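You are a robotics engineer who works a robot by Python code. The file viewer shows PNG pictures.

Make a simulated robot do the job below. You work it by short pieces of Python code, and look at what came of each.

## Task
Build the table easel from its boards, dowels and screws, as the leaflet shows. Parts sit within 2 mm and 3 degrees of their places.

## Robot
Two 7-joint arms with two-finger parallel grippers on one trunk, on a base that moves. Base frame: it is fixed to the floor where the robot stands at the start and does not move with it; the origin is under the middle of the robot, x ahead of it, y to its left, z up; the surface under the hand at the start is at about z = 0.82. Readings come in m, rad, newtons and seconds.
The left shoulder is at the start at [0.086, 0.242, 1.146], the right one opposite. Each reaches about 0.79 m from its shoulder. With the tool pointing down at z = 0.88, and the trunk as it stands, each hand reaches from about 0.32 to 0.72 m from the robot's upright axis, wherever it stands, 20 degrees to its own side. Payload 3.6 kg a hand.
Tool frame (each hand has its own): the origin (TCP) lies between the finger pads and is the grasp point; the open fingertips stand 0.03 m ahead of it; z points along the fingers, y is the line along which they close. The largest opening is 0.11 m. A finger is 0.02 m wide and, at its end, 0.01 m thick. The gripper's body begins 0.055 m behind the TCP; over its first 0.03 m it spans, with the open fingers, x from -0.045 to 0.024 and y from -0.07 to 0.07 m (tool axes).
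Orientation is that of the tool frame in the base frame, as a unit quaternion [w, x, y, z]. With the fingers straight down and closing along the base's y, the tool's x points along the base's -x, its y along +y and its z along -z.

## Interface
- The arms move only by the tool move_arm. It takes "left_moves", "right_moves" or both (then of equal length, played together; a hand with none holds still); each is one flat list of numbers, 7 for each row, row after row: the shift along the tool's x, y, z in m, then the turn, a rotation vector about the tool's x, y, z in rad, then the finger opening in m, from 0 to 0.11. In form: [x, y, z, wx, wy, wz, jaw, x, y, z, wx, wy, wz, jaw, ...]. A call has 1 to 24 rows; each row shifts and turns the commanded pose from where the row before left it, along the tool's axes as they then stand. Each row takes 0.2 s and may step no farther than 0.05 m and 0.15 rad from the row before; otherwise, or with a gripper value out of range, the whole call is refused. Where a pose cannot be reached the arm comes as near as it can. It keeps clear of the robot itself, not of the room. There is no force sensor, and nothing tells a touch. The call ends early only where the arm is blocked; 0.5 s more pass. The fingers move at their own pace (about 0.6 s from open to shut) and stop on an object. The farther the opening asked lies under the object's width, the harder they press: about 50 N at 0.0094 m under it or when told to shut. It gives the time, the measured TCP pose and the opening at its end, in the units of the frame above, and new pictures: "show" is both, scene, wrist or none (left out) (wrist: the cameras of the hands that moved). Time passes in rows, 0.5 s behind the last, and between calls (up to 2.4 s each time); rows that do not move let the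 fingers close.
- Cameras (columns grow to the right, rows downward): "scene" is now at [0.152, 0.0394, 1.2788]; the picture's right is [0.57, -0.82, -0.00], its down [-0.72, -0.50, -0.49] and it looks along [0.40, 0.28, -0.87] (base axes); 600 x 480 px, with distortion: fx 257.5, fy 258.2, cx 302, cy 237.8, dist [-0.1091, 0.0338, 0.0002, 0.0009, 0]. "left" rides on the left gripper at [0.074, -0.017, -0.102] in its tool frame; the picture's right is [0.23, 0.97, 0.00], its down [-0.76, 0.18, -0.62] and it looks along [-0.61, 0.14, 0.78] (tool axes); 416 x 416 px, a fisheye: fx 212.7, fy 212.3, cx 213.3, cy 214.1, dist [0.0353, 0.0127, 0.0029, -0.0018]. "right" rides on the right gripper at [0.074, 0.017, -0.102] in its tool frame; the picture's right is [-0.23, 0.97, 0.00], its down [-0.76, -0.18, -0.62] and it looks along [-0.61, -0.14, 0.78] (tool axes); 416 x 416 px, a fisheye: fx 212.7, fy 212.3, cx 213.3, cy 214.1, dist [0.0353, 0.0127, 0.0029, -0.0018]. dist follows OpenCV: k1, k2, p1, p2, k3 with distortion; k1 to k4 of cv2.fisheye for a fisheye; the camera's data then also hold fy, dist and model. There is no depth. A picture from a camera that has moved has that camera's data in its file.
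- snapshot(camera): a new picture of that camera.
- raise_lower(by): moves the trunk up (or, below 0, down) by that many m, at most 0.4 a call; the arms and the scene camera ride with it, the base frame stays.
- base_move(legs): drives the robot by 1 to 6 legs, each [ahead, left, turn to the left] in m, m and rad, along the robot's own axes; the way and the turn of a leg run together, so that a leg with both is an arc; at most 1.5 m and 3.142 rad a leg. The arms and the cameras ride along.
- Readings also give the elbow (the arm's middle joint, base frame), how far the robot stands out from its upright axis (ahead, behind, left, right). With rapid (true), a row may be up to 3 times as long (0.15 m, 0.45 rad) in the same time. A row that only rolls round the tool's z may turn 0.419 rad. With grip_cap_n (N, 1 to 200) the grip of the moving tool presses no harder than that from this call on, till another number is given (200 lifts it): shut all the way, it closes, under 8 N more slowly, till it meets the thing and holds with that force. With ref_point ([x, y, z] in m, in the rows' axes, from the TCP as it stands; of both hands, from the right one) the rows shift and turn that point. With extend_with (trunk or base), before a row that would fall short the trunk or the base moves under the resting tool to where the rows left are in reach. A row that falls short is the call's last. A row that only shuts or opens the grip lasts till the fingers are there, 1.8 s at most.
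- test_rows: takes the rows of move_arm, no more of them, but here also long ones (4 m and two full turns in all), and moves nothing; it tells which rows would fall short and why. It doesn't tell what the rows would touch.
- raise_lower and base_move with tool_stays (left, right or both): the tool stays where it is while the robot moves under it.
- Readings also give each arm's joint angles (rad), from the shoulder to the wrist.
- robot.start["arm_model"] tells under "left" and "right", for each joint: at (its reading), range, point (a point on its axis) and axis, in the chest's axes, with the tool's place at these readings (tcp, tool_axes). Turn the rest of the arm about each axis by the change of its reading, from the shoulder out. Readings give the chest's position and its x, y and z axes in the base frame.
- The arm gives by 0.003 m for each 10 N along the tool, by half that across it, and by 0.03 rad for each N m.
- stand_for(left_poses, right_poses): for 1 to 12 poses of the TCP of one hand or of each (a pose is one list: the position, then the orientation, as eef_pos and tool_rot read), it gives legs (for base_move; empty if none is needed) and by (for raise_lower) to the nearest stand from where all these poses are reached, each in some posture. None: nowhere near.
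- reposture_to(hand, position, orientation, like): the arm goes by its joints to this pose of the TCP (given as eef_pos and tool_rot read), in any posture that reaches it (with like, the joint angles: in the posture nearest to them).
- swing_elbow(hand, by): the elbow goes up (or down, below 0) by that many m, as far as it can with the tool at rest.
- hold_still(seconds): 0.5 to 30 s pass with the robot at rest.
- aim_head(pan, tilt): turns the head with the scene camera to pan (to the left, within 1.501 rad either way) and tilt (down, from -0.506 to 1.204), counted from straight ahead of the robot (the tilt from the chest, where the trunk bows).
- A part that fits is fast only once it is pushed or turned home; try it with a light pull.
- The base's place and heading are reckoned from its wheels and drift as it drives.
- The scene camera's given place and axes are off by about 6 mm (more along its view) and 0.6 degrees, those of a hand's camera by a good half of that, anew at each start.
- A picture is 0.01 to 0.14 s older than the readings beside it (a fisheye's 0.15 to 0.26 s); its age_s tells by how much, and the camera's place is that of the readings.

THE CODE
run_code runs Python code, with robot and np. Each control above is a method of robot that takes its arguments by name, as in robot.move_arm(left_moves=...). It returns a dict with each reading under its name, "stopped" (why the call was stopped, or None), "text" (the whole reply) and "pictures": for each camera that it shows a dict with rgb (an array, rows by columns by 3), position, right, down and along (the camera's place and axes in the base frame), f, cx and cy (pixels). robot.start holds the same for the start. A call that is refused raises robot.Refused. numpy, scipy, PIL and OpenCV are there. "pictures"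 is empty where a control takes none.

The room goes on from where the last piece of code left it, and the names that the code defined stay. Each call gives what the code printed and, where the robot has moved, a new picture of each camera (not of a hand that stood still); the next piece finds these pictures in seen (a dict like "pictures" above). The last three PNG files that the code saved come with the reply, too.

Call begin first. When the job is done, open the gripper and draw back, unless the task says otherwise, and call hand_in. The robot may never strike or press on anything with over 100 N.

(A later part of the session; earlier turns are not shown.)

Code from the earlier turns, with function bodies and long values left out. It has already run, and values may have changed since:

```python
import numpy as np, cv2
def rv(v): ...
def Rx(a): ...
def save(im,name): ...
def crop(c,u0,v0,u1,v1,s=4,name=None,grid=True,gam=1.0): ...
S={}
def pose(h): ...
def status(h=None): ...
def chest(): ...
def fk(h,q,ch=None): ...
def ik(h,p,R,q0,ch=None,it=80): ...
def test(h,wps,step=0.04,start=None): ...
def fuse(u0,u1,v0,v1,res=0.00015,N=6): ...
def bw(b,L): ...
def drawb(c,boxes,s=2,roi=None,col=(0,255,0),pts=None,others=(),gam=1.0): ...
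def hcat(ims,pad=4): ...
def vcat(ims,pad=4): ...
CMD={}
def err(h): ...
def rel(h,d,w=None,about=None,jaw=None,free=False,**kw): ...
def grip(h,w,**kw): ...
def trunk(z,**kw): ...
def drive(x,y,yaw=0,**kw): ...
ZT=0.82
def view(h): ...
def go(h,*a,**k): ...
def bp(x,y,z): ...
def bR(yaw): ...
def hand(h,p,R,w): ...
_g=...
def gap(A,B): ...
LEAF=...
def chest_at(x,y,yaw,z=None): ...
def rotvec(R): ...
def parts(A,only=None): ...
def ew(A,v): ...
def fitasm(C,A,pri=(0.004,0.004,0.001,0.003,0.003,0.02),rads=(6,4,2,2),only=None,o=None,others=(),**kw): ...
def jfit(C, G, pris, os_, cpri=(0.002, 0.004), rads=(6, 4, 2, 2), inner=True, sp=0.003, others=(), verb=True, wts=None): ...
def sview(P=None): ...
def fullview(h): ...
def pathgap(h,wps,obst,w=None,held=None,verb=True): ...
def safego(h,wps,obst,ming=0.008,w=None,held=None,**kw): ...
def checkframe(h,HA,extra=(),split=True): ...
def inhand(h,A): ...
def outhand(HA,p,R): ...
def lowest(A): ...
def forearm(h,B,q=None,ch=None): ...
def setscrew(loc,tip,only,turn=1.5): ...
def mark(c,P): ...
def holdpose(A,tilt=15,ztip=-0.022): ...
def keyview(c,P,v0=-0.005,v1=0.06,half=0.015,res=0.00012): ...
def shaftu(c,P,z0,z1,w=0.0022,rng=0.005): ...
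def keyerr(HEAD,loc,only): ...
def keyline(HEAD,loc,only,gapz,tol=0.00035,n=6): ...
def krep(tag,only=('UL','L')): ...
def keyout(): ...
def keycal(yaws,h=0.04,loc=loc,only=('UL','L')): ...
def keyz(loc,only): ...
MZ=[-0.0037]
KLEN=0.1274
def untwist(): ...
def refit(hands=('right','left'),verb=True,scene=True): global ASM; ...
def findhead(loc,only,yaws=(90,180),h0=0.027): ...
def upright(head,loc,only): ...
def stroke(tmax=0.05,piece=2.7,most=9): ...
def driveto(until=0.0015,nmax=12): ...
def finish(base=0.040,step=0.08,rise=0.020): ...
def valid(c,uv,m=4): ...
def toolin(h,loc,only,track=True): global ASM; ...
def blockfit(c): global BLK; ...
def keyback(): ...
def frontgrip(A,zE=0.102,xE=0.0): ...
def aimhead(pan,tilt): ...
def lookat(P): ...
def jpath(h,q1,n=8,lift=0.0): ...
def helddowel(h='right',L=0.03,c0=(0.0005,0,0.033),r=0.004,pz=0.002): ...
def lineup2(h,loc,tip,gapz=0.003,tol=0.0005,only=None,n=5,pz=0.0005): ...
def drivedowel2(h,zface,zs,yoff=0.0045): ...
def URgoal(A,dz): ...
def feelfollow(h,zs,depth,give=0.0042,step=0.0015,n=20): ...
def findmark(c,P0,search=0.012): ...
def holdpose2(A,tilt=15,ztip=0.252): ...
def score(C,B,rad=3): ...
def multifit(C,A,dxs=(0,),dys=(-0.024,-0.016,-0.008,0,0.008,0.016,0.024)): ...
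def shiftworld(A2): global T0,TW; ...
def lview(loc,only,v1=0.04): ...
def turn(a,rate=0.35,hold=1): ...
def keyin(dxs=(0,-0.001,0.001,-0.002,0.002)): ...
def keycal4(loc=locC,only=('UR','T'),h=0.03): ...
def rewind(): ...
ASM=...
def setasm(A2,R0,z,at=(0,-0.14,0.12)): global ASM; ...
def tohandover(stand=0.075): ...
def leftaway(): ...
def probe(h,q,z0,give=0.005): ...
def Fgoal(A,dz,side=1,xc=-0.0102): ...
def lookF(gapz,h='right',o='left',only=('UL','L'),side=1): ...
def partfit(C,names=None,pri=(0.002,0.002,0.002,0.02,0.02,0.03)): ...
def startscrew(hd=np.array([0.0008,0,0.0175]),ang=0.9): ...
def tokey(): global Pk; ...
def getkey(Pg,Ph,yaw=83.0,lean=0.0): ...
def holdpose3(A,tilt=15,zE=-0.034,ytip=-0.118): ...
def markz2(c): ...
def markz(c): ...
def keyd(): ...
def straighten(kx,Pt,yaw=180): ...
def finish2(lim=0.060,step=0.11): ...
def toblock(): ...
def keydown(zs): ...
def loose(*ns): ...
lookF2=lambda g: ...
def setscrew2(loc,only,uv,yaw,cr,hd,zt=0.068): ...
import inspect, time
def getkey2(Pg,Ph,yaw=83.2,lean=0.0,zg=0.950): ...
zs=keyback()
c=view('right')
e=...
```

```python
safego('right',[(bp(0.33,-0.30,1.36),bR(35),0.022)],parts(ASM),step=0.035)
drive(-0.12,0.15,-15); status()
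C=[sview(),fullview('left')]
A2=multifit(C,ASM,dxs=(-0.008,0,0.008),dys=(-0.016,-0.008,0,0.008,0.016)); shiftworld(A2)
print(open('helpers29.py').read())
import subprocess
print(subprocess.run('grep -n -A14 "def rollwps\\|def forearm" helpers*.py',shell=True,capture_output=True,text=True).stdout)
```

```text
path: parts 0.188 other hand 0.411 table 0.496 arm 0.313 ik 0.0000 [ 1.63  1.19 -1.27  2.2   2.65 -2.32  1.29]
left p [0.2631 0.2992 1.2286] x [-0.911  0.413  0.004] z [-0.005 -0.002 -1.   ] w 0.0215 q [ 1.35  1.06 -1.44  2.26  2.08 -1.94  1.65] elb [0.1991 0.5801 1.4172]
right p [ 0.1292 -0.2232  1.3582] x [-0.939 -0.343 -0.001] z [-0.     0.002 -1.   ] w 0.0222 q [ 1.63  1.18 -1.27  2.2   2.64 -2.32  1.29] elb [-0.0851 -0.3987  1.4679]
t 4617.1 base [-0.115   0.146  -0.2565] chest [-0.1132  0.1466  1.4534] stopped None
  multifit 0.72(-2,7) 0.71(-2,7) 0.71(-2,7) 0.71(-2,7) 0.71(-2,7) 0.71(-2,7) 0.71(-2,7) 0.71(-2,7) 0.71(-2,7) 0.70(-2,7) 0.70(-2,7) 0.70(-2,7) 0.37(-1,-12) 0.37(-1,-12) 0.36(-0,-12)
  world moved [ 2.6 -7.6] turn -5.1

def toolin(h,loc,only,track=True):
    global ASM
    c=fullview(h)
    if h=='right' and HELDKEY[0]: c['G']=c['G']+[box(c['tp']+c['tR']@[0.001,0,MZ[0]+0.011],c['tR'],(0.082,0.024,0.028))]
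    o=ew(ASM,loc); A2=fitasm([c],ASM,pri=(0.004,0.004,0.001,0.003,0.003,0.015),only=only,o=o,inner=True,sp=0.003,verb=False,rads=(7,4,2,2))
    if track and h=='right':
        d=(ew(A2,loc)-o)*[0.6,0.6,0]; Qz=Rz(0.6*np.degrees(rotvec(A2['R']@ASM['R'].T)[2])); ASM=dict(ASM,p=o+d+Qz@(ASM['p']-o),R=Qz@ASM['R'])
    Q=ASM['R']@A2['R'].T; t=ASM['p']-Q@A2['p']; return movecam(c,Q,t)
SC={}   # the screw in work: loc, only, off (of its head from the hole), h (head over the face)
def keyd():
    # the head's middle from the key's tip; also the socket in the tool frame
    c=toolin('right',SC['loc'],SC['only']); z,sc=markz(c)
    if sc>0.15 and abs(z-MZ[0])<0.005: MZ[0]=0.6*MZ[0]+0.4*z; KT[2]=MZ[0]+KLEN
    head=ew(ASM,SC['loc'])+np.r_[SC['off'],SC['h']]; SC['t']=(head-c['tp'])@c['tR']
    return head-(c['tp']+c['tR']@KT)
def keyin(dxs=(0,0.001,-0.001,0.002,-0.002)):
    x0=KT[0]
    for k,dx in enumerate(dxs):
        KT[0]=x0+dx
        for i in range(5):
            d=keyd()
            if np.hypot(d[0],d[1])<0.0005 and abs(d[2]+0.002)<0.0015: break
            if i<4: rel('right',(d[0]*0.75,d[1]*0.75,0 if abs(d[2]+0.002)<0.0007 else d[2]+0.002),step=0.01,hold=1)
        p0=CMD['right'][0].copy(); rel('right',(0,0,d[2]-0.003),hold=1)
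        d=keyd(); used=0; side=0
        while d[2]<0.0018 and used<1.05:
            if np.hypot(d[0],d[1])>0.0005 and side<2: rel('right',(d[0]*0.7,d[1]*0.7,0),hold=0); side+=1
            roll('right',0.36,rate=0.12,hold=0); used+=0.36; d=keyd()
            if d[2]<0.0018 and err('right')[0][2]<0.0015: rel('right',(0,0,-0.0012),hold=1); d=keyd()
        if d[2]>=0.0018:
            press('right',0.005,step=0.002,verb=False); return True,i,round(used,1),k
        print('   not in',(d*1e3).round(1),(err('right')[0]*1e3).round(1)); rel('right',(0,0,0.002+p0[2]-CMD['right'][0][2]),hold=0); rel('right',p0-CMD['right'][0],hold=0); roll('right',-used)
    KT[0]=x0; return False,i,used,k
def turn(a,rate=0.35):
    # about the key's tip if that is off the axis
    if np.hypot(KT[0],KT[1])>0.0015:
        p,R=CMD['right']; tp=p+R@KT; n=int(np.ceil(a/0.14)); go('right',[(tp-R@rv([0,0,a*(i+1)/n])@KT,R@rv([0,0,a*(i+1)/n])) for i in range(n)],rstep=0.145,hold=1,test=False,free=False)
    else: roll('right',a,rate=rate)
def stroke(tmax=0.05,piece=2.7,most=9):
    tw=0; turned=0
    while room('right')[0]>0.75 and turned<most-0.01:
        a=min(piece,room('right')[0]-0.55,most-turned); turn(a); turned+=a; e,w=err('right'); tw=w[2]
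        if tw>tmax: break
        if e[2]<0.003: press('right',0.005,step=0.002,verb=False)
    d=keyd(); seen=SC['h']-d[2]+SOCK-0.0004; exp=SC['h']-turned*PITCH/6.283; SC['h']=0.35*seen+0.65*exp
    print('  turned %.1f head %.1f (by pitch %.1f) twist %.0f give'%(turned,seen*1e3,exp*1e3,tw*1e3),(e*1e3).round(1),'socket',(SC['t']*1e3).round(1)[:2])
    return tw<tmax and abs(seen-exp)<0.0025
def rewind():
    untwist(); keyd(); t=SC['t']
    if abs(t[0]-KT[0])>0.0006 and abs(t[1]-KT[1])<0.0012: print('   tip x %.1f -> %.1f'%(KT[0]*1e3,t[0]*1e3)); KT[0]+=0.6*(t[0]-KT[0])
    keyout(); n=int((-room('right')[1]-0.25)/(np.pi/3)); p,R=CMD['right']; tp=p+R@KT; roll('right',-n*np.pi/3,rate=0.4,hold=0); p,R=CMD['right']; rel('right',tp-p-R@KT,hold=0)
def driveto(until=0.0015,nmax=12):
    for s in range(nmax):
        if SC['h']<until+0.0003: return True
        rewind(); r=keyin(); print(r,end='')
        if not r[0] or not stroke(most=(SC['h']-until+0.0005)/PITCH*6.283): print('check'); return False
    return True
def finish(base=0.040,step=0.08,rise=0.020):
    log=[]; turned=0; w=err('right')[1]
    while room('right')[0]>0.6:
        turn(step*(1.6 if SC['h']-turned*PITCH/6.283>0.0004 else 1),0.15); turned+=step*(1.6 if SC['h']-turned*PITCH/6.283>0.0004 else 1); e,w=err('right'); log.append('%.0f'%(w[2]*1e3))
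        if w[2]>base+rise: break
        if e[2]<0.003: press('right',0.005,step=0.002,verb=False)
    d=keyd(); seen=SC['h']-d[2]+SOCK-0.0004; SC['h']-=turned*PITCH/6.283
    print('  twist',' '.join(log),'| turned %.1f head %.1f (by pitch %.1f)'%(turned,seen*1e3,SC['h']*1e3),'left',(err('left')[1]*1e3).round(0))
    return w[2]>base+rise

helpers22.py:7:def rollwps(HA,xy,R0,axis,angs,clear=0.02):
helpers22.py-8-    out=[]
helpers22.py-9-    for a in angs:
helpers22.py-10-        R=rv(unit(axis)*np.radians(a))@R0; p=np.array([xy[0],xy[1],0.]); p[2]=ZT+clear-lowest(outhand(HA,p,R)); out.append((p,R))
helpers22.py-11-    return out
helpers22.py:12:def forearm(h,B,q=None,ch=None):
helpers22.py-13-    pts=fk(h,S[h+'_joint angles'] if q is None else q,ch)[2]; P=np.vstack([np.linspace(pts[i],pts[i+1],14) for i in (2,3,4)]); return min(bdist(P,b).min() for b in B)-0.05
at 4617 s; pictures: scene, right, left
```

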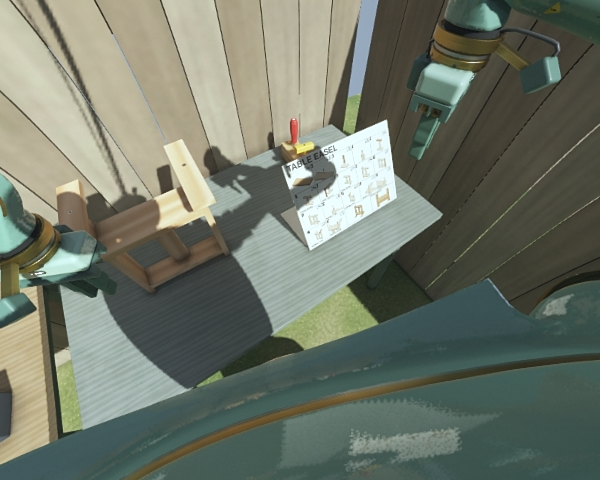

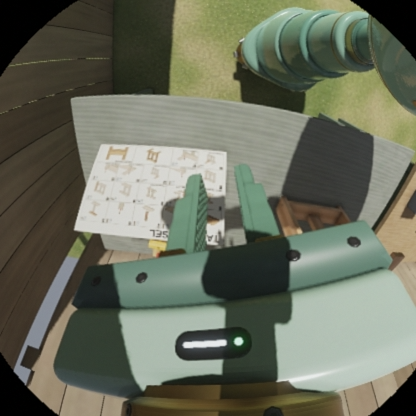

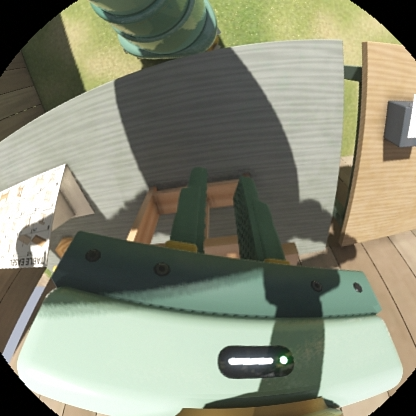

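```python
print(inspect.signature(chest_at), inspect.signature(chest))
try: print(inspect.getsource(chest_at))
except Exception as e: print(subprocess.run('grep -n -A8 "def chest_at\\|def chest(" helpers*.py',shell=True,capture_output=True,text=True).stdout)
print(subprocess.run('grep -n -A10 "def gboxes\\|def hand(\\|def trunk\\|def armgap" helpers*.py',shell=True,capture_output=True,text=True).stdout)
pG,RG=frontgrip(ASM,0.074,0.006); print(pG,RG.round(2))
print({n:round(gap(hand('left',pG,RG,0.075),[b]),4) for n,b in zip(ASM['has'],parts(ASM))} if 'hand' in globals() else '')
```

```text
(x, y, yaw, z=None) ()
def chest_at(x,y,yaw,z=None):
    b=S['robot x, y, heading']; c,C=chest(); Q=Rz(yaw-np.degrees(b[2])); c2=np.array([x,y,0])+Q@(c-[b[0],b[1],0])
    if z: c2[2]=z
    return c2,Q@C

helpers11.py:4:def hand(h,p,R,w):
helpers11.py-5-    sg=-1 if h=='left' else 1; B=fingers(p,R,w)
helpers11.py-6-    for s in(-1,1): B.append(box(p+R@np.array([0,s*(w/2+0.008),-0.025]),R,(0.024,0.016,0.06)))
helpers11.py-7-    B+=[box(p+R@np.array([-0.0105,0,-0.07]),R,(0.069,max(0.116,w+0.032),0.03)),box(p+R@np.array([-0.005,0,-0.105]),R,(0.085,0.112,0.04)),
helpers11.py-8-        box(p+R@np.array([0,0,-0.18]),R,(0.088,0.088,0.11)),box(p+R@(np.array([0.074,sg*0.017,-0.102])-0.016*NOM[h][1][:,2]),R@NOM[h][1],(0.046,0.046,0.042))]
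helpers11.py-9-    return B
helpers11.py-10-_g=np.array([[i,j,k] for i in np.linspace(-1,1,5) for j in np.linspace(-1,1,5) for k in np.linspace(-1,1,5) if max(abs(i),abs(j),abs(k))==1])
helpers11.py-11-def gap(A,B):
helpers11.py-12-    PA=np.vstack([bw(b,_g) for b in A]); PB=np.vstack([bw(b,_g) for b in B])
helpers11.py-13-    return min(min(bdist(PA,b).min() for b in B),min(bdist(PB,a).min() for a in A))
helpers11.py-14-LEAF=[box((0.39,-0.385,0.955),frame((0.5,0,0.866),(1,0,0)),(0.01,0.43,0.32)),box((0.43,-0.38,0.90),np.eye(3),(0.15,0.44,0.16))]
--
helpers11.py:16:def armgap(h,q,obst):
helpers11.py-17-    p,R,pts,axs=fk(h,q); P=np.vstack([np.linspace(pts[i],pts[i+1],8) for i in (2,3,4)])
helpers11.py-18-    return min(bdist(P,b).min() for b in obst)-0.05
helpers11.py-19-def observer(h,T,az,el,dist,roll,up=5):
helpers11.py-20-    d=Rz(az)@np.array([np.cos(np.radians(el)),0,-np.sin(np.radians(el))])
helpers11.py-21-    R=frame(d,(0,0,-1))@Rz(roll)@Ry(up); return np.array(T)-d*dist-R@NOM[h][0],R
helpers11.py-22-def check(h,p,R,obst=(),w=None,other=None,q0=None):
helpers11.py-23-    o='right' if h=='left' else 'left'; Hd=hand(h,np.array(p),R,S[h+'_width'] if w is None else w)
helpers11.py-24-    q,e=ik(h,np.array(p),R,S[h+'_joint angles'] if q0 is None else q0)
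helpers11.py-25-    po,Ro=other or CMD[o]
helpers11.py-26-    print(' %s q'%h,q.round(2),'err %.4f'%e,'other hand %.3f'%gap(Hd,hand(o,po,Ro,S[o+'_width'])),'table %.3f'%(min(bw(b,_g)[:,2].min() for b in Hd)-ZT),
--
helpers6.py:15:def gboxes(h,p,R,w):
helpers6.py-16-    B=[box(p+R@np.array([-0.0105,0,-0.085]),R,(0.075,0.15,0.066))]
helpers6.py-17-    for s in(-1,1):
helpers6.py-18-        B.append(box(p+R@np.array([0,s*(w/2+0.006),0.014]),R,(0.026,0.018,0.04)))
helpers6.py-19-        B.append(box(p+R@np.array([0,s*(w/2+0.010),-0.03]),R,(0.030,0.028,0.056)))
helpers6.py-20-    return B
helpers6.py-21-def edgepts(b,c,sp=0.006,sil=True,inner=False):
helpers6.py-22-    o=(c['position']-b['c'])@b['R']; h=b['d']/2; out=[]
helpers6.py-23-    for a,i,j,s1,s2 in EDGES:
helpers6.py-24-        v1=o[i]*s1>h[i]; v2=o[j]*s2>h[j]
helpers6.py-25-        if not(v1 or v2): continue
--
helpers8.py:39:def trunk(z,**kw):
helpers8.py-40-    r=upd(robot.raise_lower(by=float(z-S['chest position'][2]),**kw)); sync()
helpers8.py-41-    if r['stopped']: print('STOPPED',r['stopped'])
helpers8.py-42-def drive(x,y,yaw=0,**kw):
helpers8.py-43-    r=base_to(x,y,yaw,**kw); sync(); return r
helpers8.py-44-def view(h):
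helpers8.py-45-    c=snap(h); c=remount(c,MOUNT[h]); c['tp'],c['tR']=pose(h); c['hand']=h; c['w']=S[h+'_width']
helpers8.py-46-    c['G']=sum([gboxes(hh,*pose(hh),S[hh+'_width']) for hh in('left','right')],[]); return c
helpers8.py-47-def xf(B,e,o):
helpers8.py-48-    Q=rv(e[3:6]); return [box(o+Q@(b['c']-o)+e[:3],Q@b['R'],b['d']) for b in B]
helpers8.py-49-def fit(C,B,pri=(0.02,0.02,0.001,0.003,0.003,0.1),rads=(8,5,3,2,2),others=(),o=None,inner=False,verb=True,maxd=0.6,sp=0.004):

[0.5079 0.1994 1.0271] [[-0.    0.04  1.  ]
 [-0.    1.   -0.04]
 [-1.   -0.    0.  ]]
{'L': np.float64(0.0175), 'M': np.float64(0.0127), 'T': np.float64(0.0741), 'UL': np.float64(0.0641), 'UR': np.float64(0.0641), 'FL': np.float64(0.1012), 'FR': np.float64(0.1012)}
at 4617 s; pictures: none, as the robot has not moved
```

```python
def flipwps(HA,xy,R0,angs,clear=0.012,amax=30):
    out=[]; ax=R0[:,2]; side=np.cross([0,0,1],ax)
    for a in angs:
        al=np.radians(amax)*np.sin(np.radians(a))**2
        R=rv(side*al)@rv(ax*np.radians(a))@R0; p=np.array([xy[0],xy[1],0.]); p[2]=ZT+clear-lowest(outhand(HA,p,R)); out.append((p,R))
    return out
HAs=dict(ASM,p=(ASM['p']-pG)@RG,R=RG.T@ASM['R'])
print(np.abs(outhand(HAs,pG,RG)['p']-ASM['p']).max())
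b=S['robot x, y, heading']
for cz in (1.25,1.30,1.35):
    ch=chest_at(b[0],b[1],np.degrees(b[2]),cz); best=[]
    for seed in ([1.0,0.4,-1.0,1.5,1.5,-0.3,2.5],[0.8,0.3,-0.5,1.5,0.5,0.5,2.5],[1.2,0.6,-1.2,1.6,2.0,-0.5,2.0]):
        q,e=ik('left',pG,RG,np.array(seed),ch); print(cz,q.round(2),round(e,4))
```

```text
0.0
1.25 [ 1.15  0.64 -1.71  1.68  0.01 -1.63  2.41] 0.0001
1.25 [ 0.59  0.51 -0.92  1.68 -0.42 -1.25  1.81] 0.0
1.25 [ 1.32  0.6  -1.94  1.68  0.14 -1.72  2.58] 0.0
1.3 [ 1.03  0.58 -1.68  1.54 -0.12 -1.58  2.45] 0.0002
1.3 [ 0.46  0.41 -0.8   1.54 -0.67 -1.08  1.83] 0.0
1.3 [ 1.18  0.56 -1.89  1.54  0.02 -1.67  2.61] 0.0001
1.35 [ 0.92  0.51 -1.64  1.37 -0.26 -1.5   2.51] 0.0
1.35 [ 0.37  0.27 -0.65  1.37 -0.98 -0.89  1.9 ] 0.0
1.35 [ 1.04  0.49 -1.84  1.37 -0.12 -1.59  2.64] 0.0
at 4617 s; pictures: none, as the robot has not moved
```

```python
def simflip(cz,seed,sgn,amax,xy,verb=False):
    ch=chest_at(b[0],b[1],np.degrees(b[2]),cz); q,e=ik('left',pG,RG,np.array(seed),ch); W=flipwps(HAs,xy,RG,sgn*np.arange(0,181,10),0.012,amax); out=[]
    for (p,R),a in zip(W,np.arange(0,181,10)):
        q,e=ik('left',p,R,q,ch); B=parts(outhand(HAs,p,R)); fa=forearm('left',B,q,ch); pts=fk('left',q,ch)[2]
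        tb=min(bw(x,_g)[:,2].min() for x in hand('left',p,R,0.05))-ZT
        lf=gap(B,LEAF); out.append((e,fa,tb,lf,abs(R[2,1]),*np.abs(q)))
        if verb: print(a,p.round(3),q.round(2),'e %.4f fore %.3f table %.3f leaf %.3f g_y %.2f'%(e,fa,tb,lf,abs(R[2,1])))
    o=np.array(out); print(cz,sgn,amax,'ik %.4f fore %.3f table %.3f leaf %.3f gy %.2f'%(o[:,0].max(),o[:,1].min(),o[:,2].min(),o[:,3].min(),o[:,4].max()),'max|q|',o[:,5:].max(0).round(2),'end',q.round(2))
for cz in (1.25,1.32):
    for amax in (0,30):
        simflip(cz,[1.15,0.64,-1.71,1.68,0.01,-1.63,2.41],1,amax,pG[:2])
simflip(1.28,[1.15,0.64,-1.71,1.68,0.01,-1.63,2.41],1,30,pG[:2],True)
```

```text
1.25 1 0 ik 0.0002 fore 0.068 table 0.100 leaf 0.148 gy 1.00 max|q| [1.7  0.67 2.54 1.79 0.55 1.85 2.39] end [ 1.57  0.3  -2.54  1.56  0.51 -1.84 -0.02]
1.25 1 30 ik 0.0002 fore 0.068 table 0.100 leaf 0.148 gy 0.87 max|q| [1.83 0.69 2.54 1.84 0.79 1.84 2.39] end [ 1.57  0.3  -2.54  1.56  0.51 -1.84 -0.02]
1.32 1 0 ik 0.0002 fore 0.060 table 0.100 leaf 0.148 gy 1.00 max|q| [1.51 0.6  2.54 1.64 0.48 1.83 2.52] end [ 1.37  0.24 -2.54  1.32  0.43 -1.79  0.02]
1.32 1 30 ik 0.0002 fore 0.060 table 0.100 leaf 0.148 gy 0.87 max|q| [1.71 0.63 2.54 1.71 0.65 1.8  2.52] end [ 1.37  0.24 -2.54  1.32  0.43 -1.79  0.02]
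0 [0.508 0.199 1.039] [ 1.12  0.62 -1.72  1.63 -0.02 -1.63  2.44] e 0.0002 fore 0.065 table 0.100 leaf 0.219 g_y 0.00
10 [0.508 0.199 1.061] [ 1.2   0.64 -1.75  1.69  0.06 -1.65  2.25] e 0.0000 fore 0.068 table 0.125 leaf 0.206 g_y 0.17
20 [0.508 0.199 1.075] [ 1.27  0.66 -1.78  1.74  0.17 -1.66  2.06] e 0.0000 fore 0.068 table 0.144 leaf 0.186 g_y 0.34
30 [0.508 0.199 1.082] [ 1.34  0.66 -1.82  1.78  0.28 -1.64  1.86] e 0.0000 fore 0.068 table 0.159 leaf 0.165 g_y 0.50
40 [0.508 0.199 1.079] [ 1.41  0.66 -1.87  1.79  0.4  -1.61  1.67] e 0.0000 fore 0.068 table 0.172 leaf 0.153 g_y 0.63
50 [0.508 0.199 1.066] [ 1.46  0.65 -1.92  1.78  0.49 -1.56  1.49] e 0.0000 fore 0.068 table 0.180 leaf 0.153 g_y 0.73
60 [0.508 0.199 1.046] [ 1.5   0.63 -1.99  1.75  0.57 -1.49  1.31] e 0.0000 fore 0.068 table 0.182 leaf 0.148 g_y 0.80
70 [0.508 0.199 1.021] [ 1.52  0.59 -2.05  1.7   0.6  -1.42  1.15] e 0.0000 fore 0.068 table 0.155 leaf 0.162 g_y 0.84
80 [0.508 0.199 0.996] [ 1.52  0.55 -2.12  1.65  0.62 -1.35  1.  ] e 0.0000 fore 0.068 table 0.130 leaf 0.182 g_y 0.86
90 [0.508 0.199 1.019] [ 1.61  0.55 -2.17  1.7   0.69 -1.34  0.82] e 0.0000 fore 0.068 table 0.154 leaf 0.206 g_y 0.87
100 [0.508 0.199 1.04 ] [ 1.69  0.55 -2.21  1.73  0.73 -1.35  0.67] e 0.0000 fore 0.068 table 0.174 leaf 0.205 g_y 0.86
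110 [0.508 0.199 1.057] [ 1.75  0.54 -2.26  1.76  0.72 -1.38  0.56] e 0.0000 fore 0.068 table 0.191 leaf 0.187 g_y 0.84
120 [0.508 0.199 1.067] [ 1.78  0.52 -2.31  1.79  0.69 -1.43  0.47] e 0.0000 fore 0.068 table 0.201 leaf 0.165 g_y 0.80
130 [0.508 0.199 1.071] [ 1.78  0.48 -2.36  1.79  0.64 -1.51  0.41] e 0.0000 fore 0.068 table 0.198 leaf 0.153 g_y 0.73
140 [0.508 0.199 1.067] [ 1.76  0.44 -2.42  1.77  0.59 -1.6   0.37] e 0.0000 fore 0.068 table 0.189 leaf 0.154 g_y 0.63
150 [0.508 0.199 1.055] [ 1.72  0.39 -2.48  1.72  0.56 -1.7   0.33] e 0.0000 fore 0.068 table 0.174 leaf 0.148 g_y 0.50
160 [0.508 0.199 1.036] [ 1.66  0.33 -2.53  1.65  0.54 -1.78  0.27] e 0.0000 fore 0.068 table 0.157 leaf 0.160 g_y 0.34
170 [0.508 0.199 1.012] [ 1.57  0.3  -2.54  1.56  0.51 -1.83  0.15] e 0.0000 fore 0.068 table 0.137 leaf 0.179 g_y 0.17
180 [0.508 0.199 0.986] [ 1.49  0.28 -2.54  1.47  0.47 -1.83  0.  ] e 0.0000 fore 0.068 table 0.118 leaf 0.204 g_y 0.00
1.28 1 30 ik 0.0002 fore 0.065 table 0.100 leaf 0.148 gy 0.87 max|q| [1.78 0.66 2.54 1.79 0.73 1.83 2.44] end [ 1.49  0.28 -2.54  1.47  0.47 -1.83  0.  ]
at 4617 s; pictures: none, as the robot has not moved
```

```python
p,R=pose('left'); print(min(gap(hand('left',p-[0,0,dz],R,0.022),parts(ASM)) for dz in (0,0.06,0.12,0.18)))
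trunk(1.28); status()
pG,RG=frontgrip(ASM,0.074,0.006)
qpre=ik('left',pG-RG[:,2]*0.15,RG,np.array([1.15,0.64,-1.71,1.9,0.0,-1.63,2.41]))[0]; print(qpre)
W=[(a,b_,0.04) for a,b_ in jpath('left',qpre,10,0.0)]
for w_ in W: print(w_[0].round(3),w_[1][:,2].round(2))
pathgap('left',W,parts(ASM))
```

```text
0.04329250009537705
left p [0.2675 0.2936 1.0539] x [-0.909  0.416  0.004] z [-0.004 -0.    -1.   ] w 0.0215 q [ 1.5   1.1  -1.54  2.35  2.05 -1.87  1.68] elb [0.219  0.5785 1.2574]
right p [ 0.1301 -0.2292  1.1866] x [-0.941 -0.339 -0.002] z [ 0.002  0.    -1.   ] w 0.0222 q [ 1.86  1.25 -1.43  2.28  2.64 -2.22  1.26] elb [-0.0837 -0.4136  1.3112]
t 4619.6 base [-0.1127  0.1416 -0.2616] chest [-0.0875  0.1355  1.2807] stopped None
[ 0.8504  0.6993 -1.6666  2.1297 -0.0598 -2.1762  2.4914]
[0.295 0.293 1.036] [ 0.15  0.05 -0.99]
[0.321 0.292 1.02 ] [ 0.3   0.09 -0.95]
[0.344 0.288 1.008] [ 0.44  0.12 -0.89]
[0.363 0.282 1.001] [ 0.58  0.13 -0.81]
[0.378 0.273 0.997] [ 0.7   0.12 -0.7 ]
[0.387 0.262 0.997] [ 0.81  0.11 -0.58]
[0.389 0.249 1.001] [ 0.89  0.08 -0.45]
[0.386 0.234 1.007] [ 0.95  0.04 -0.31]
[0.375 0.22  1.016] [ 0.99  0.   -0.15]
[0.358 0.205 1.027] [ 1.   -0.04 -0.  ]
  path: parts 0.031 other hand 0.357 table 0.088 arm 0.064 ik 0.0000 [ 1.    0.68 -1.84  2.13  0.12 -2.33  2.68]
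at 4620 s; pictures: scene, right, left
```

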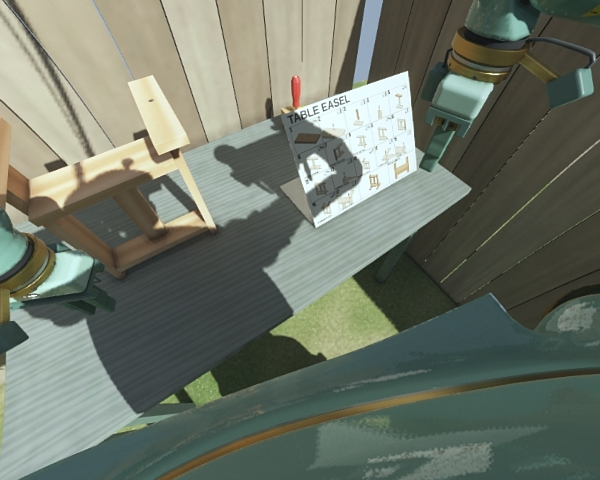

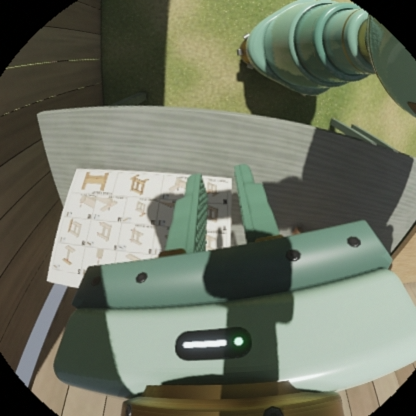

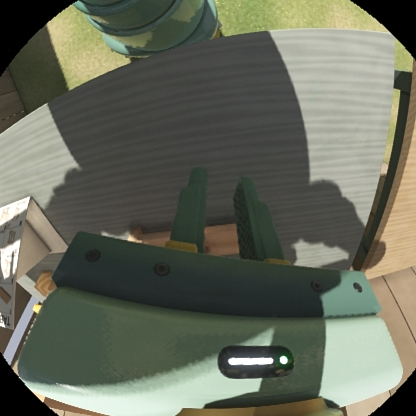

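```python
safego('left',W,parts(ASM),step=0.03,hold=2); status(); print(err('left'))
C=[fullview('left'),sview()]
A2=fitasm(C,ASM,pri=(0.006,0.006,0.0007,0.002,0.002,0.02),rads=(7,4,2),inner=True,sp=0.004)
print((A2['p']-ASM['p'])*1e3, rotvec(A2['R']@ASM['R'].T)*1e3)
save(drawb(C[0],parts(A2),s=2),'a.png')
```

```text
path: parts 0.031 other hand 0.357 table 0.088 arm 0.064 ik 0.0000 [ 1.    0.68 -1.84  2.13  0.12 -2.33  2.68]
left p [0.3572 0.2041 1.0278] x [ 0.001 -0.003 -1.   ] z [ 0.999 -0.037  0.001] w 0.0396 q [ 0.95  0.68 -1.78  2.13  0.06 -2.28  2.62] elb [0.2285 0.4848 1.1085]
right p [ 0.1305 -0.2275  1.186 ] x [-0.94  -0.34  -0.001] z [-0.     0.002 -1.   ] w 0.0222 q [ 1.86  1.24 -1.43  2.28  2.63 -2.22  1.25] elb [-0.0837 -0.4136  1.3112]
t 4624.1 base [-0.1126  0.1416 -0.2616] chest [-0.0872  0.1354  1.2809] stopped None
(array([-0.0005, -0.0008,  0.0004]), array([-0.0018, -0.0005,  0.0012]))
  fit n 759/856 med 0.43 in 0.64 e [ 0.3  0.9  1.6  2.6  4.6 10.4] sd [0.1 0.1 0.2 0.8 1.2 1.3]
[0.5924 0.8394 1.5275] [ 2.5811  4.6124 10.3677]
at 4624 s; pictures: scene, left, a.png
```

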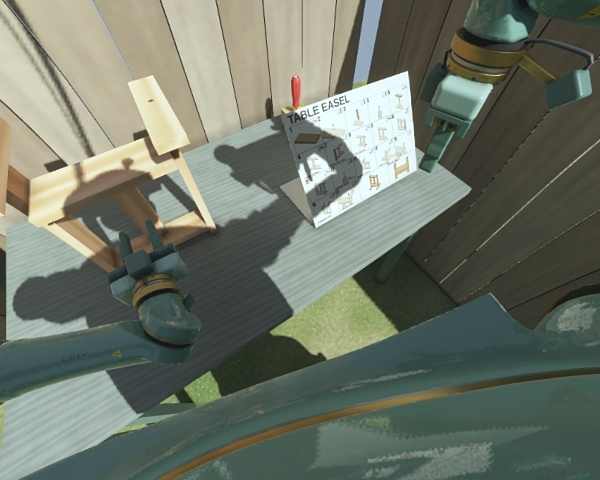

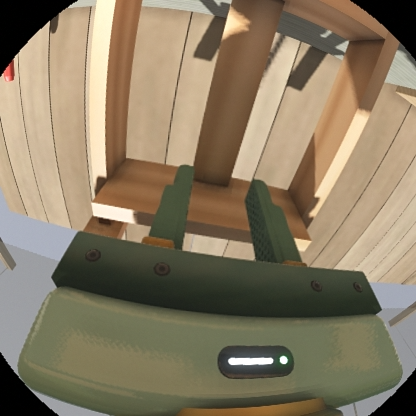

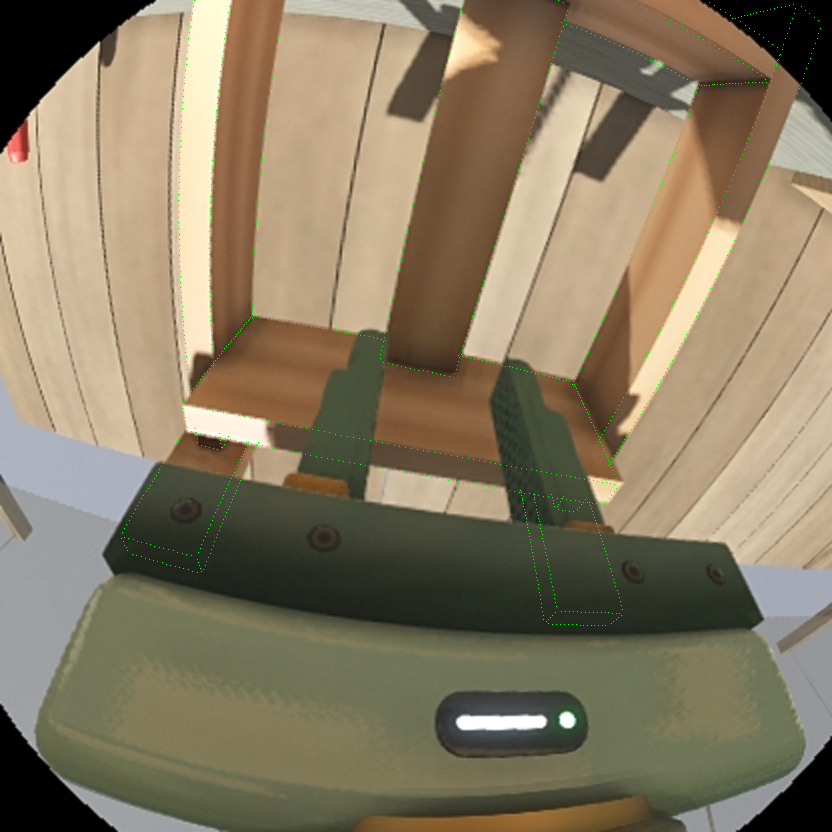

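```python
A2=fitasm(C[:1],ASM,pri=(0.006,0.006,0.001,0.002,0.002,0.02),rads=(7,4,2),inner=True,sp=0.004)
print((A2['p']-ASM['p'])*1e3, rotvec(A2['R']@ASM['R'].T)*1e3)
setasm(A2,Rx(180),ASM['p'][2],at=(0,0,0.074))
pG,RG=frontgrip(ASM,0.074,0.006)
safego('left',[(pG-RG[:,2]*0.12,RG,0.075),(pG-RG[:,2]*0.06,RG,0.075)],parts(ASM),step=0.02,hold=2)
c=fullview('left'); A2=fitasm([c],ASM,pri=(0.006,0.006,0.001,0.002,0.002,0.02),rads=(7,4,2),inner=True,sp=0.004)
print((ew(A2,(0,0,0.074))-ew(ASM,(0,0,0.074)))*1e3, rotvec(A2['R']@ASM['R'].T)*1e3)
A_,G,C2=partfit([c],['M'])
save(drawb(c,parts(A2),s=2),'a.png'); status()
```

```text
fit n 487/504 med 0.13 in 0.95 e [-0.4  1.6 -0.4 -1.5  0.1  0.8] sd [0.1 0.1 0.2 0.7 1.3 1.6]
[-0.4029  1.7404 -0.3743] [-1.5104  0.0724  0.8132]
 ASM [0.5015 0.2013 1.1011] yaw -2.22
  path: parts 0.015 other hand 0.367 table 0.088 arm 0.076 ik 0.0000 [ 1.15  0.67 -1.84  1.9   0.07 -1.97  2.6 ]
  fit n 261/261 med 0.14 in 1.00 e [ 1.6  0.1  1.1 -3.1 -1.   5. ] sd [0.1 0.1 0.4 1.  1.5 1. ]
[1.6021 0.0804 1.1411] [-3.0588 -1.0218  5.0341]
  M [0.3 0.5 0.2] [-1. -9.  5.]
left p [0.4468 0.2038 1.0265] x [ 0.001 -0.003 -1.   ] z [ 0.999 -0.04   0.001] w 0.0747 q [ 1.13  0.68 -1.81  1.91  0.05 -1.96  2.58] elb [0.2506 0.475  1.1448]
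right p [ 0.1305 -0.2275  1.1861] x [-0.94  -0.34  -0.002] z [ 0.002  0.    -1.   ] w 0.0222 q [ 1.86  1.24 -1.43  2.28  2.63 -2.22  1.25] elb [-0.0837 -0.4136  1.3112]
t 4625.7 base [-0.1127  0.1416 -0.2616] chest [-0.0872  0.1354  1.2809] stopped None
at 4626 s; pictures: scene, left, a.png
```

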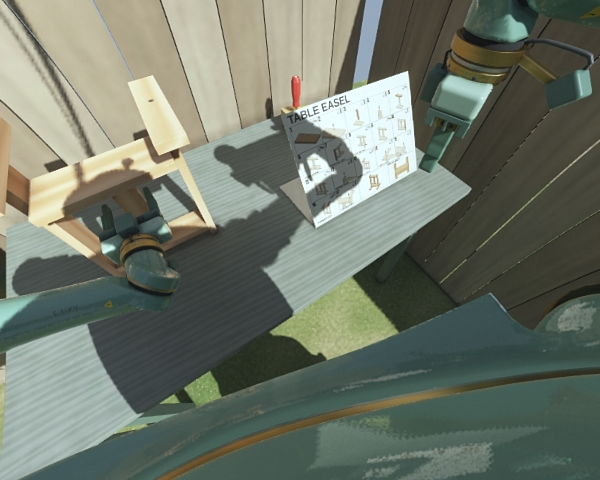

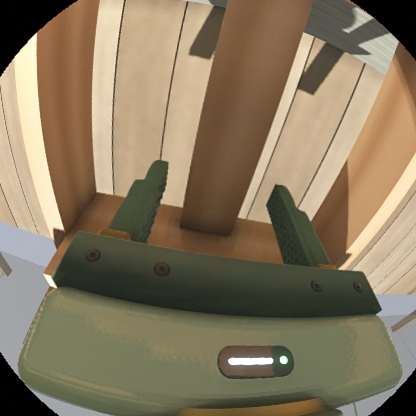

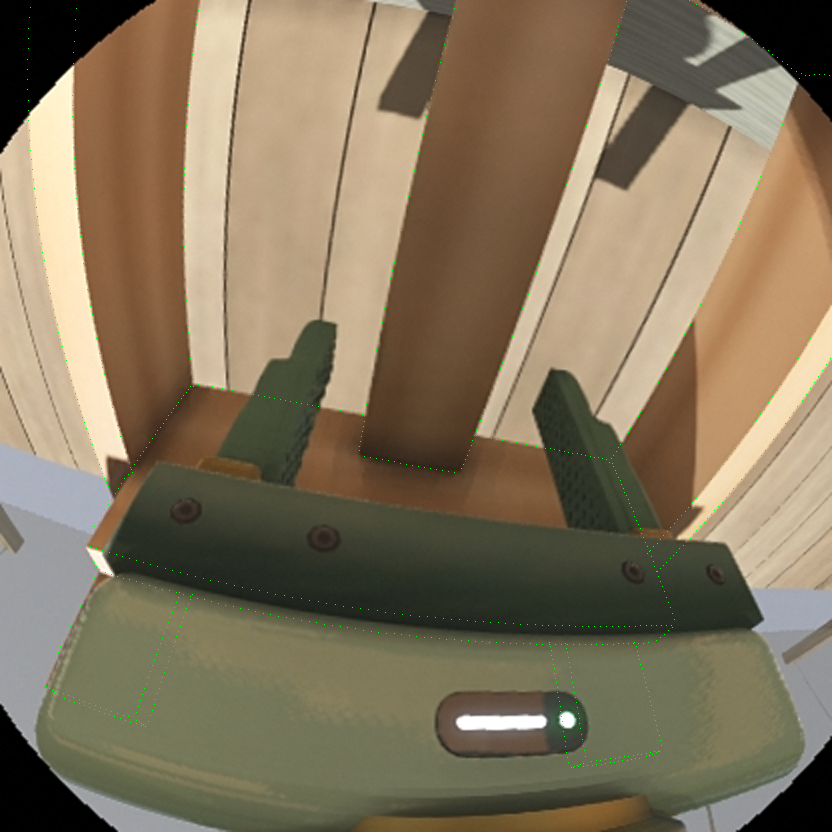

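```python
setasm(A2,Rx(180),ASM['p'][2],at=(0,0,0.074))
pG,RG=frontgrip(ASM,0.074,0.004)
e=err('left')[0]
safego('left',[(pG-RG[:,2]*0.03,RG,0.075),(pG,RG,0.075)],parts(ASM),step=0.015,hold=2); print(err('left'))
c=fullview('left'); A2=fitasm([c],ASM,pri=(0.004,0.004,0.001,0.002,0.002,0.01),rads=(7,4,2),inner=True,sp=0.004)
t=(ew(A2,(0,0,0.074))-c['tp'])@c['tR']; print('mast in tool',t*1e3)
if abs(t[1])>0.0008: rel('left',RG[:,1]*t[1]*0.8,hold=1)
print(grip('left',0.057)); print(grip('left',0.0)); print(err('left'))
e,w=err('left'); CMD['left']=(CMD['left'][0]+0.7*e*[1,1,0],CMD['left'][1])
HA=inhand('left',ASM); print(HA['p'])
rel('left',(0,0,0.009),step=0.003,hold=3); print(err('left'), S['left_width'])
A3=checkframe('left',HA); print('lowest',lowest(A3)-ZT)
```

```text
ASM [0.5031 0.2014 1.1011] yaw -1.93
  path: parts 0.013 other hand 0.376 table 0.088 arm 0.045 ik 0.0000 [ 1.23  0.63 -1.85  1.7   0.04 -1.76  2.56]
(array([ 0.0003, -0.0006,  0.0007]), array([-0.0028, -0.0012,  0.0021]))
  fit n 96/104 med 0.15 in 0.98 e [-0.2 -0.6  0.  -0.7 -0.2  4. ] sd [0.1 0.1 1.  1.4 1.7 1.1]
mast in tool [ 1.5173  0.4339 -4.5981]
0.0563
0.0496
(array([0.0003, 0.0011, 0.0007]), array([0.0005, 0.0011, 0.0021]))
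[-0.0729 -0.0008 -0.0045]
(array([ 0.0005, -0.0013, -0.0042]), array([ 0.0009, -0.0047,  0.0035])) 0.0496
  jfit v0g0:119/0.10 v1g0:536/0.12
  frame turned [-1.  0. -6.] moved [ 0.6 -0.   1.7]
  parts {'L': array([-3., -3.,  1.]), 'M': array([-1., -5.,  2.]), 'T': array([-2., -4., -3.]), 'UL': array([-1.,  2.,  3.]), 'UR': array([-0.,  1., -0.]), 'FL': array([-4., -2., -2.]), 'FR': array([ 2., -4., -4.])}
lowest 0.005162002919036346
at 4630 s; pictures: scene, left, b.png
```

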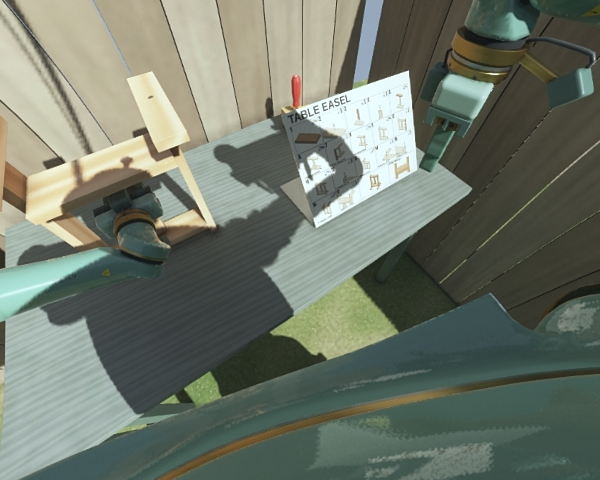

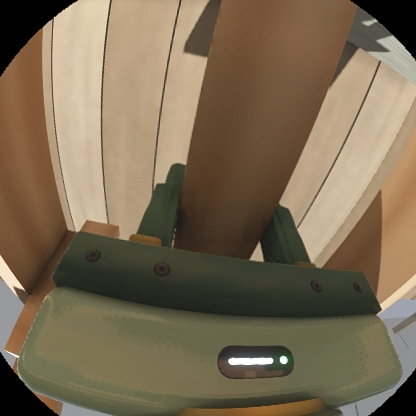

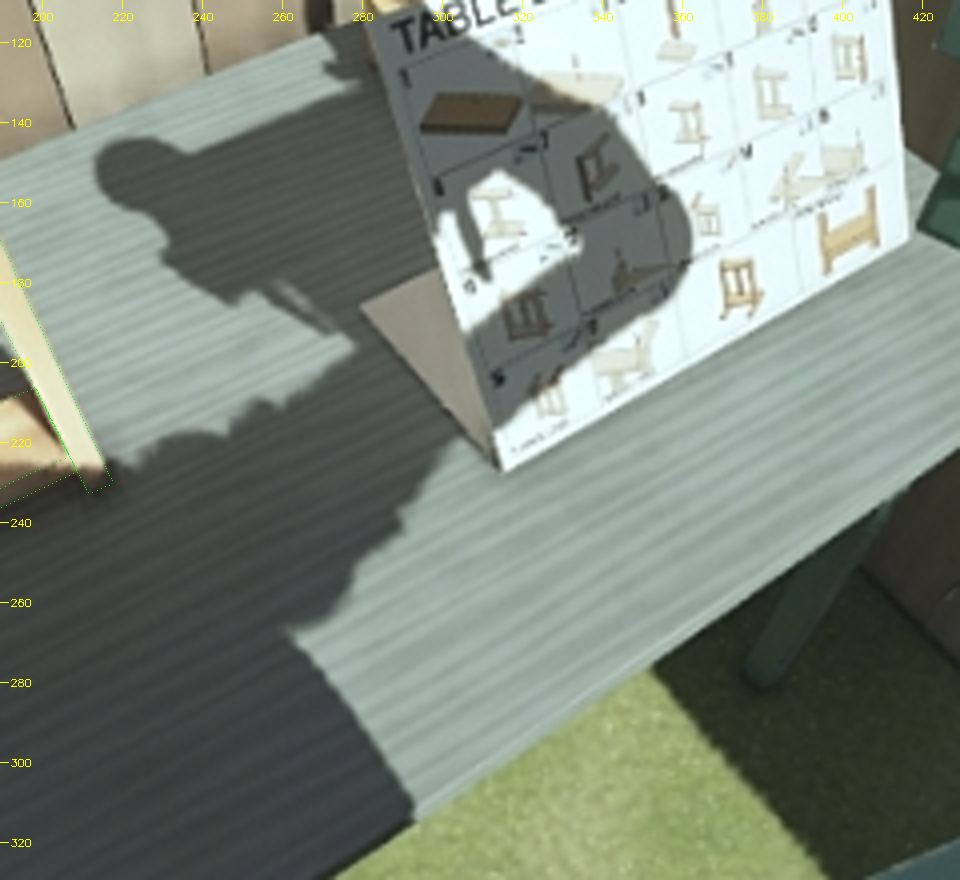

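```python
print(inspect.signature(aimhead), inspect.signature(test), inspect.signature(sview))
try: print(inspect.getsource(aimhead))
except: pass
xy=CMD['left'][0][:2].copy(); R0f=CMD['left'][1].copy()
WF=flipwps(HA,xy,R0f,np.arange(0,181,5),0.018,30)
print([round(w_[0][2],3) for w_ in WF])
print(test('left',WF[::2]))
```

```text
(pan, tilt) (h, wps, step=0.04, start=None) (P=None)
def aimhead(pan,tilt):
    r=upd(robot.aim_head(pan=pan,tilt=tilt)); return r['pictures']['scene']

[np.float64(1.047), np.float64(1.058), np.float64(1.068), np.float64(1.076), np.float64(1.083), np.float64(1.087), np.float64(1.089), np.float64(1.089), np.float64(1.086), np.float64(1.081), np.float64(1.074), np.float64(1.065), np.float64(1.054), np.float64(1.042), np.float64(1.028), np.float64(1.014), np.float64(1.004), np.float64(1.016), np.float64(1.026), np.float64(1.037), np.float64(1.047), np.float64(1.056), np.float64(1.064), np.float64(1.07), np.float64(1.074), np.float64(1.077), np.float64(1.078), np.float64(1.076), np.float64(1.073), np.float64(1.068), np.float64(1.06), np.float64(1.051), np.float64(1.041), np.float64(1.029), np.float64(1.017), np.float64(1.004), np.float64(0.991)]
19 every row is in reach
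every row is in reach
at 4630 s; pictures: scene
```

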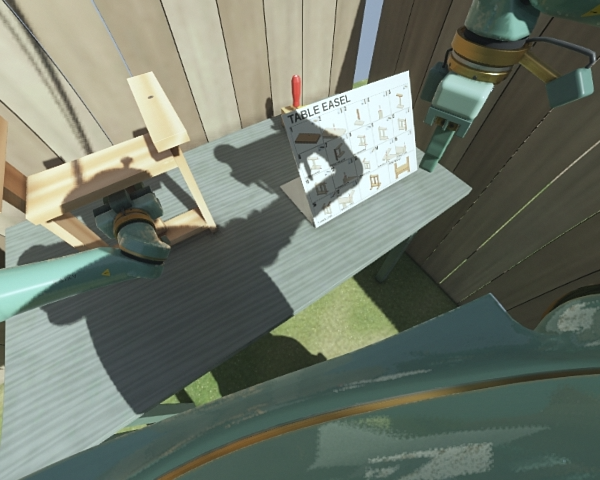

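```python
WF=[(np.r_[p[:2],max(p[2],1.028) if 10<i<22 else p[2]],R) for i,(p,R) in enumerate(WF)]
c=sview(np.array([0.5,0.2,1.02]))
def checkframe2(h,HA):
    cl=fullview(h); cs=sview(); A=outhand(HA,*pose(h)); o=pose(h)[0]
    G,C,cov=jfit([cl,cs],[parts(A)],[(0.003,0.003,0.003,0.03,0.03,0.03)],[o],rads=(8,5,3,2,2))
    Q=G[0][0]['R']@parts(A)[0]['R'].T; A2=dict(A,p=G[0][0]['c']+Q@(A['p']-parts(A)[0]['c']),R=Q@A['R'])
    print('  frame turned (own axes)',(rotvec(A['R'].T@A2['R'])*1e3).round(0),'moved (tool)',((A2['p']+Q@(o-A['p'])-o)@pose(h)[1]*1e3).round(1),'lowest %.1f'%((lowest(A2)-ZT)*1e3),'give',(err(h)[0]*1e3).round(1),S[h+'_width'])
    save(drawb(C[1],parts(A2),3,(140,80,460,380)),'b.png'); return A2
go('left',WF[:11],step=0.012,rstep=0.05,hold=2,free=False,test=False) 
A3=checkframe2('left',HA); status()
```

```text
jfit v0g0:128/0.11 v1g0:755/0.18
  frame turned (own axes) [-1. 10. -1.] moved (tool) [-1.8  1.1  0.7] lowest 18.6 give [-1.1 -1.3 -0.9] 0.0496
left p [0.5064 0.2003 1.0733] x [-0.171  0.772 -0.612] z [ 0.952 -0.031 -0.305] w 0.0496 q [ 1.64  0.66 -2.05  1.91  0.58 -1.66  1.61] elb [0.289  0.4657 1.2614]
right p [ 0.1307 -0.2279  1.1862] x [-0.94 -0.34 -0.  ] z [ 0.  0. -1.] w 0.0222 q [ 1.87  1.24 -1.43  2.28  2.65 -2.23  1.26] elb [-0.0825 -0.4104  1.3074]
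t 4636.7 base [-0.1126  0.1416 -0.2616] chest [-0.085   0.1369  1.2782] stopped None
at 4637 s; pictures: scene, left, b.png
```

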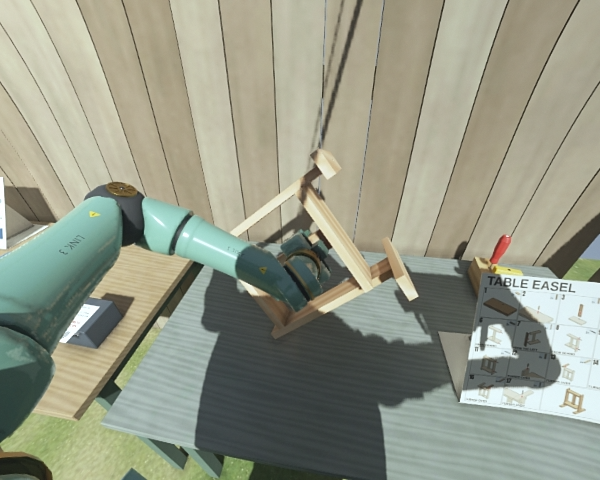

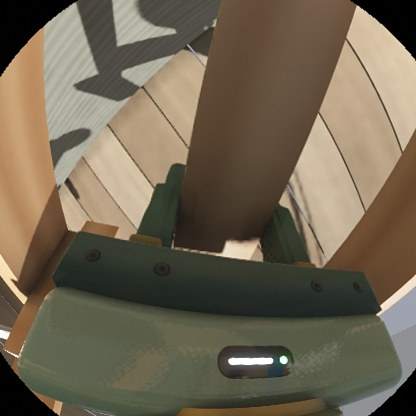

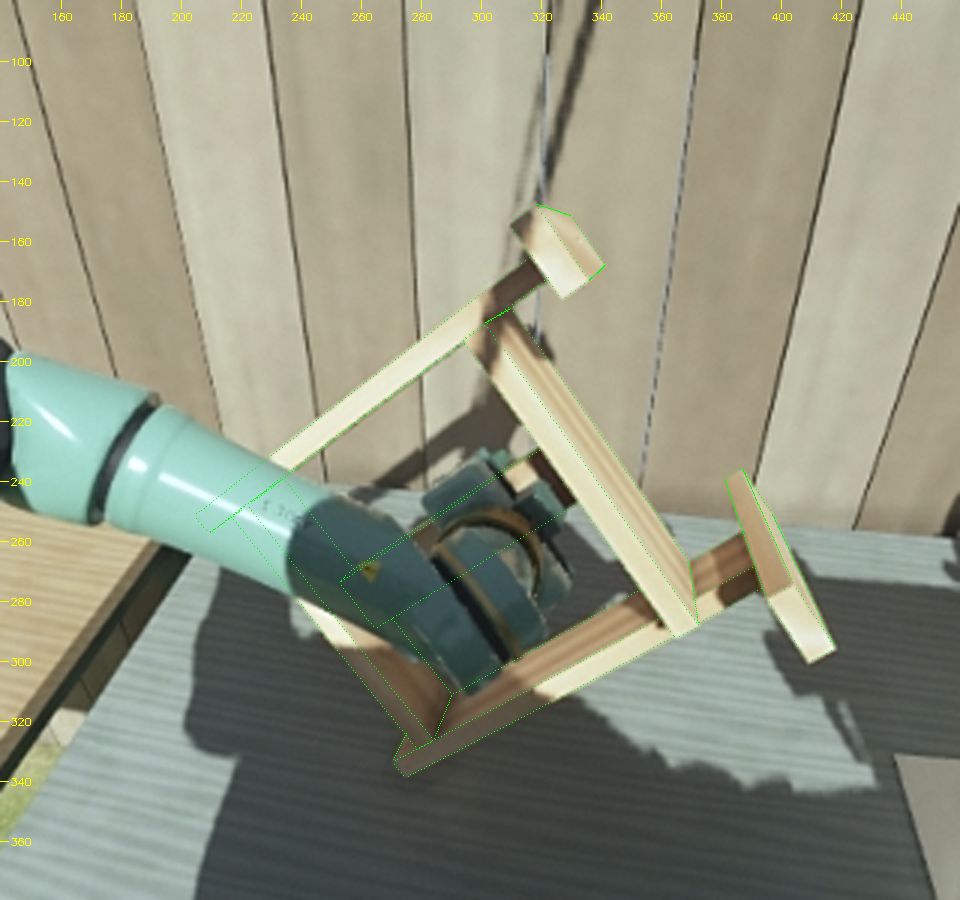

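```python
go('left',WF[11:28],step=0.012,rstep=0.06,hold=2,free=False,test=False) 
A3=checkframe2('left',HA); status(); print(forearm('left',parts(A3)))
```

```text
jfit v0g0:127/0.11 v1g0:712/0.15
  frame turned (own axes) [ 0.  7. -3.] moved (tool) [-0.2  0.4 -1.1] lowest 17.7 give [ 0.6 -1.8 -0.2] 0.0496
left p [0.5081 0.1998 1.0763] x [0.213 0.701 0.68 ] z [ 0.963 -0.034 -0.267] w 0.0496 q [ 1.74  0.62 -2.18  1.92  0.59 -1.68  0.25] elb [0.2951 0.4538 1.2808]
right p [ 0.1308 -0.228   1.1861] x [-0.94 -0.34 -0.  ] z [ 0.  0. -1.] w 0.0222 q [ 1.88  1.24 -1.43  2.28  2.66 -2.24  1.27] elb [-0.0833 -0.4145  1.3059]
t 4646.0 base [-0.1126  0.1416 -0.2616] chest [-0.0849  0.1352  1.2756] stopped None
0.06902166206222929
at 4646 s; pictures: scene, left, b.png
```

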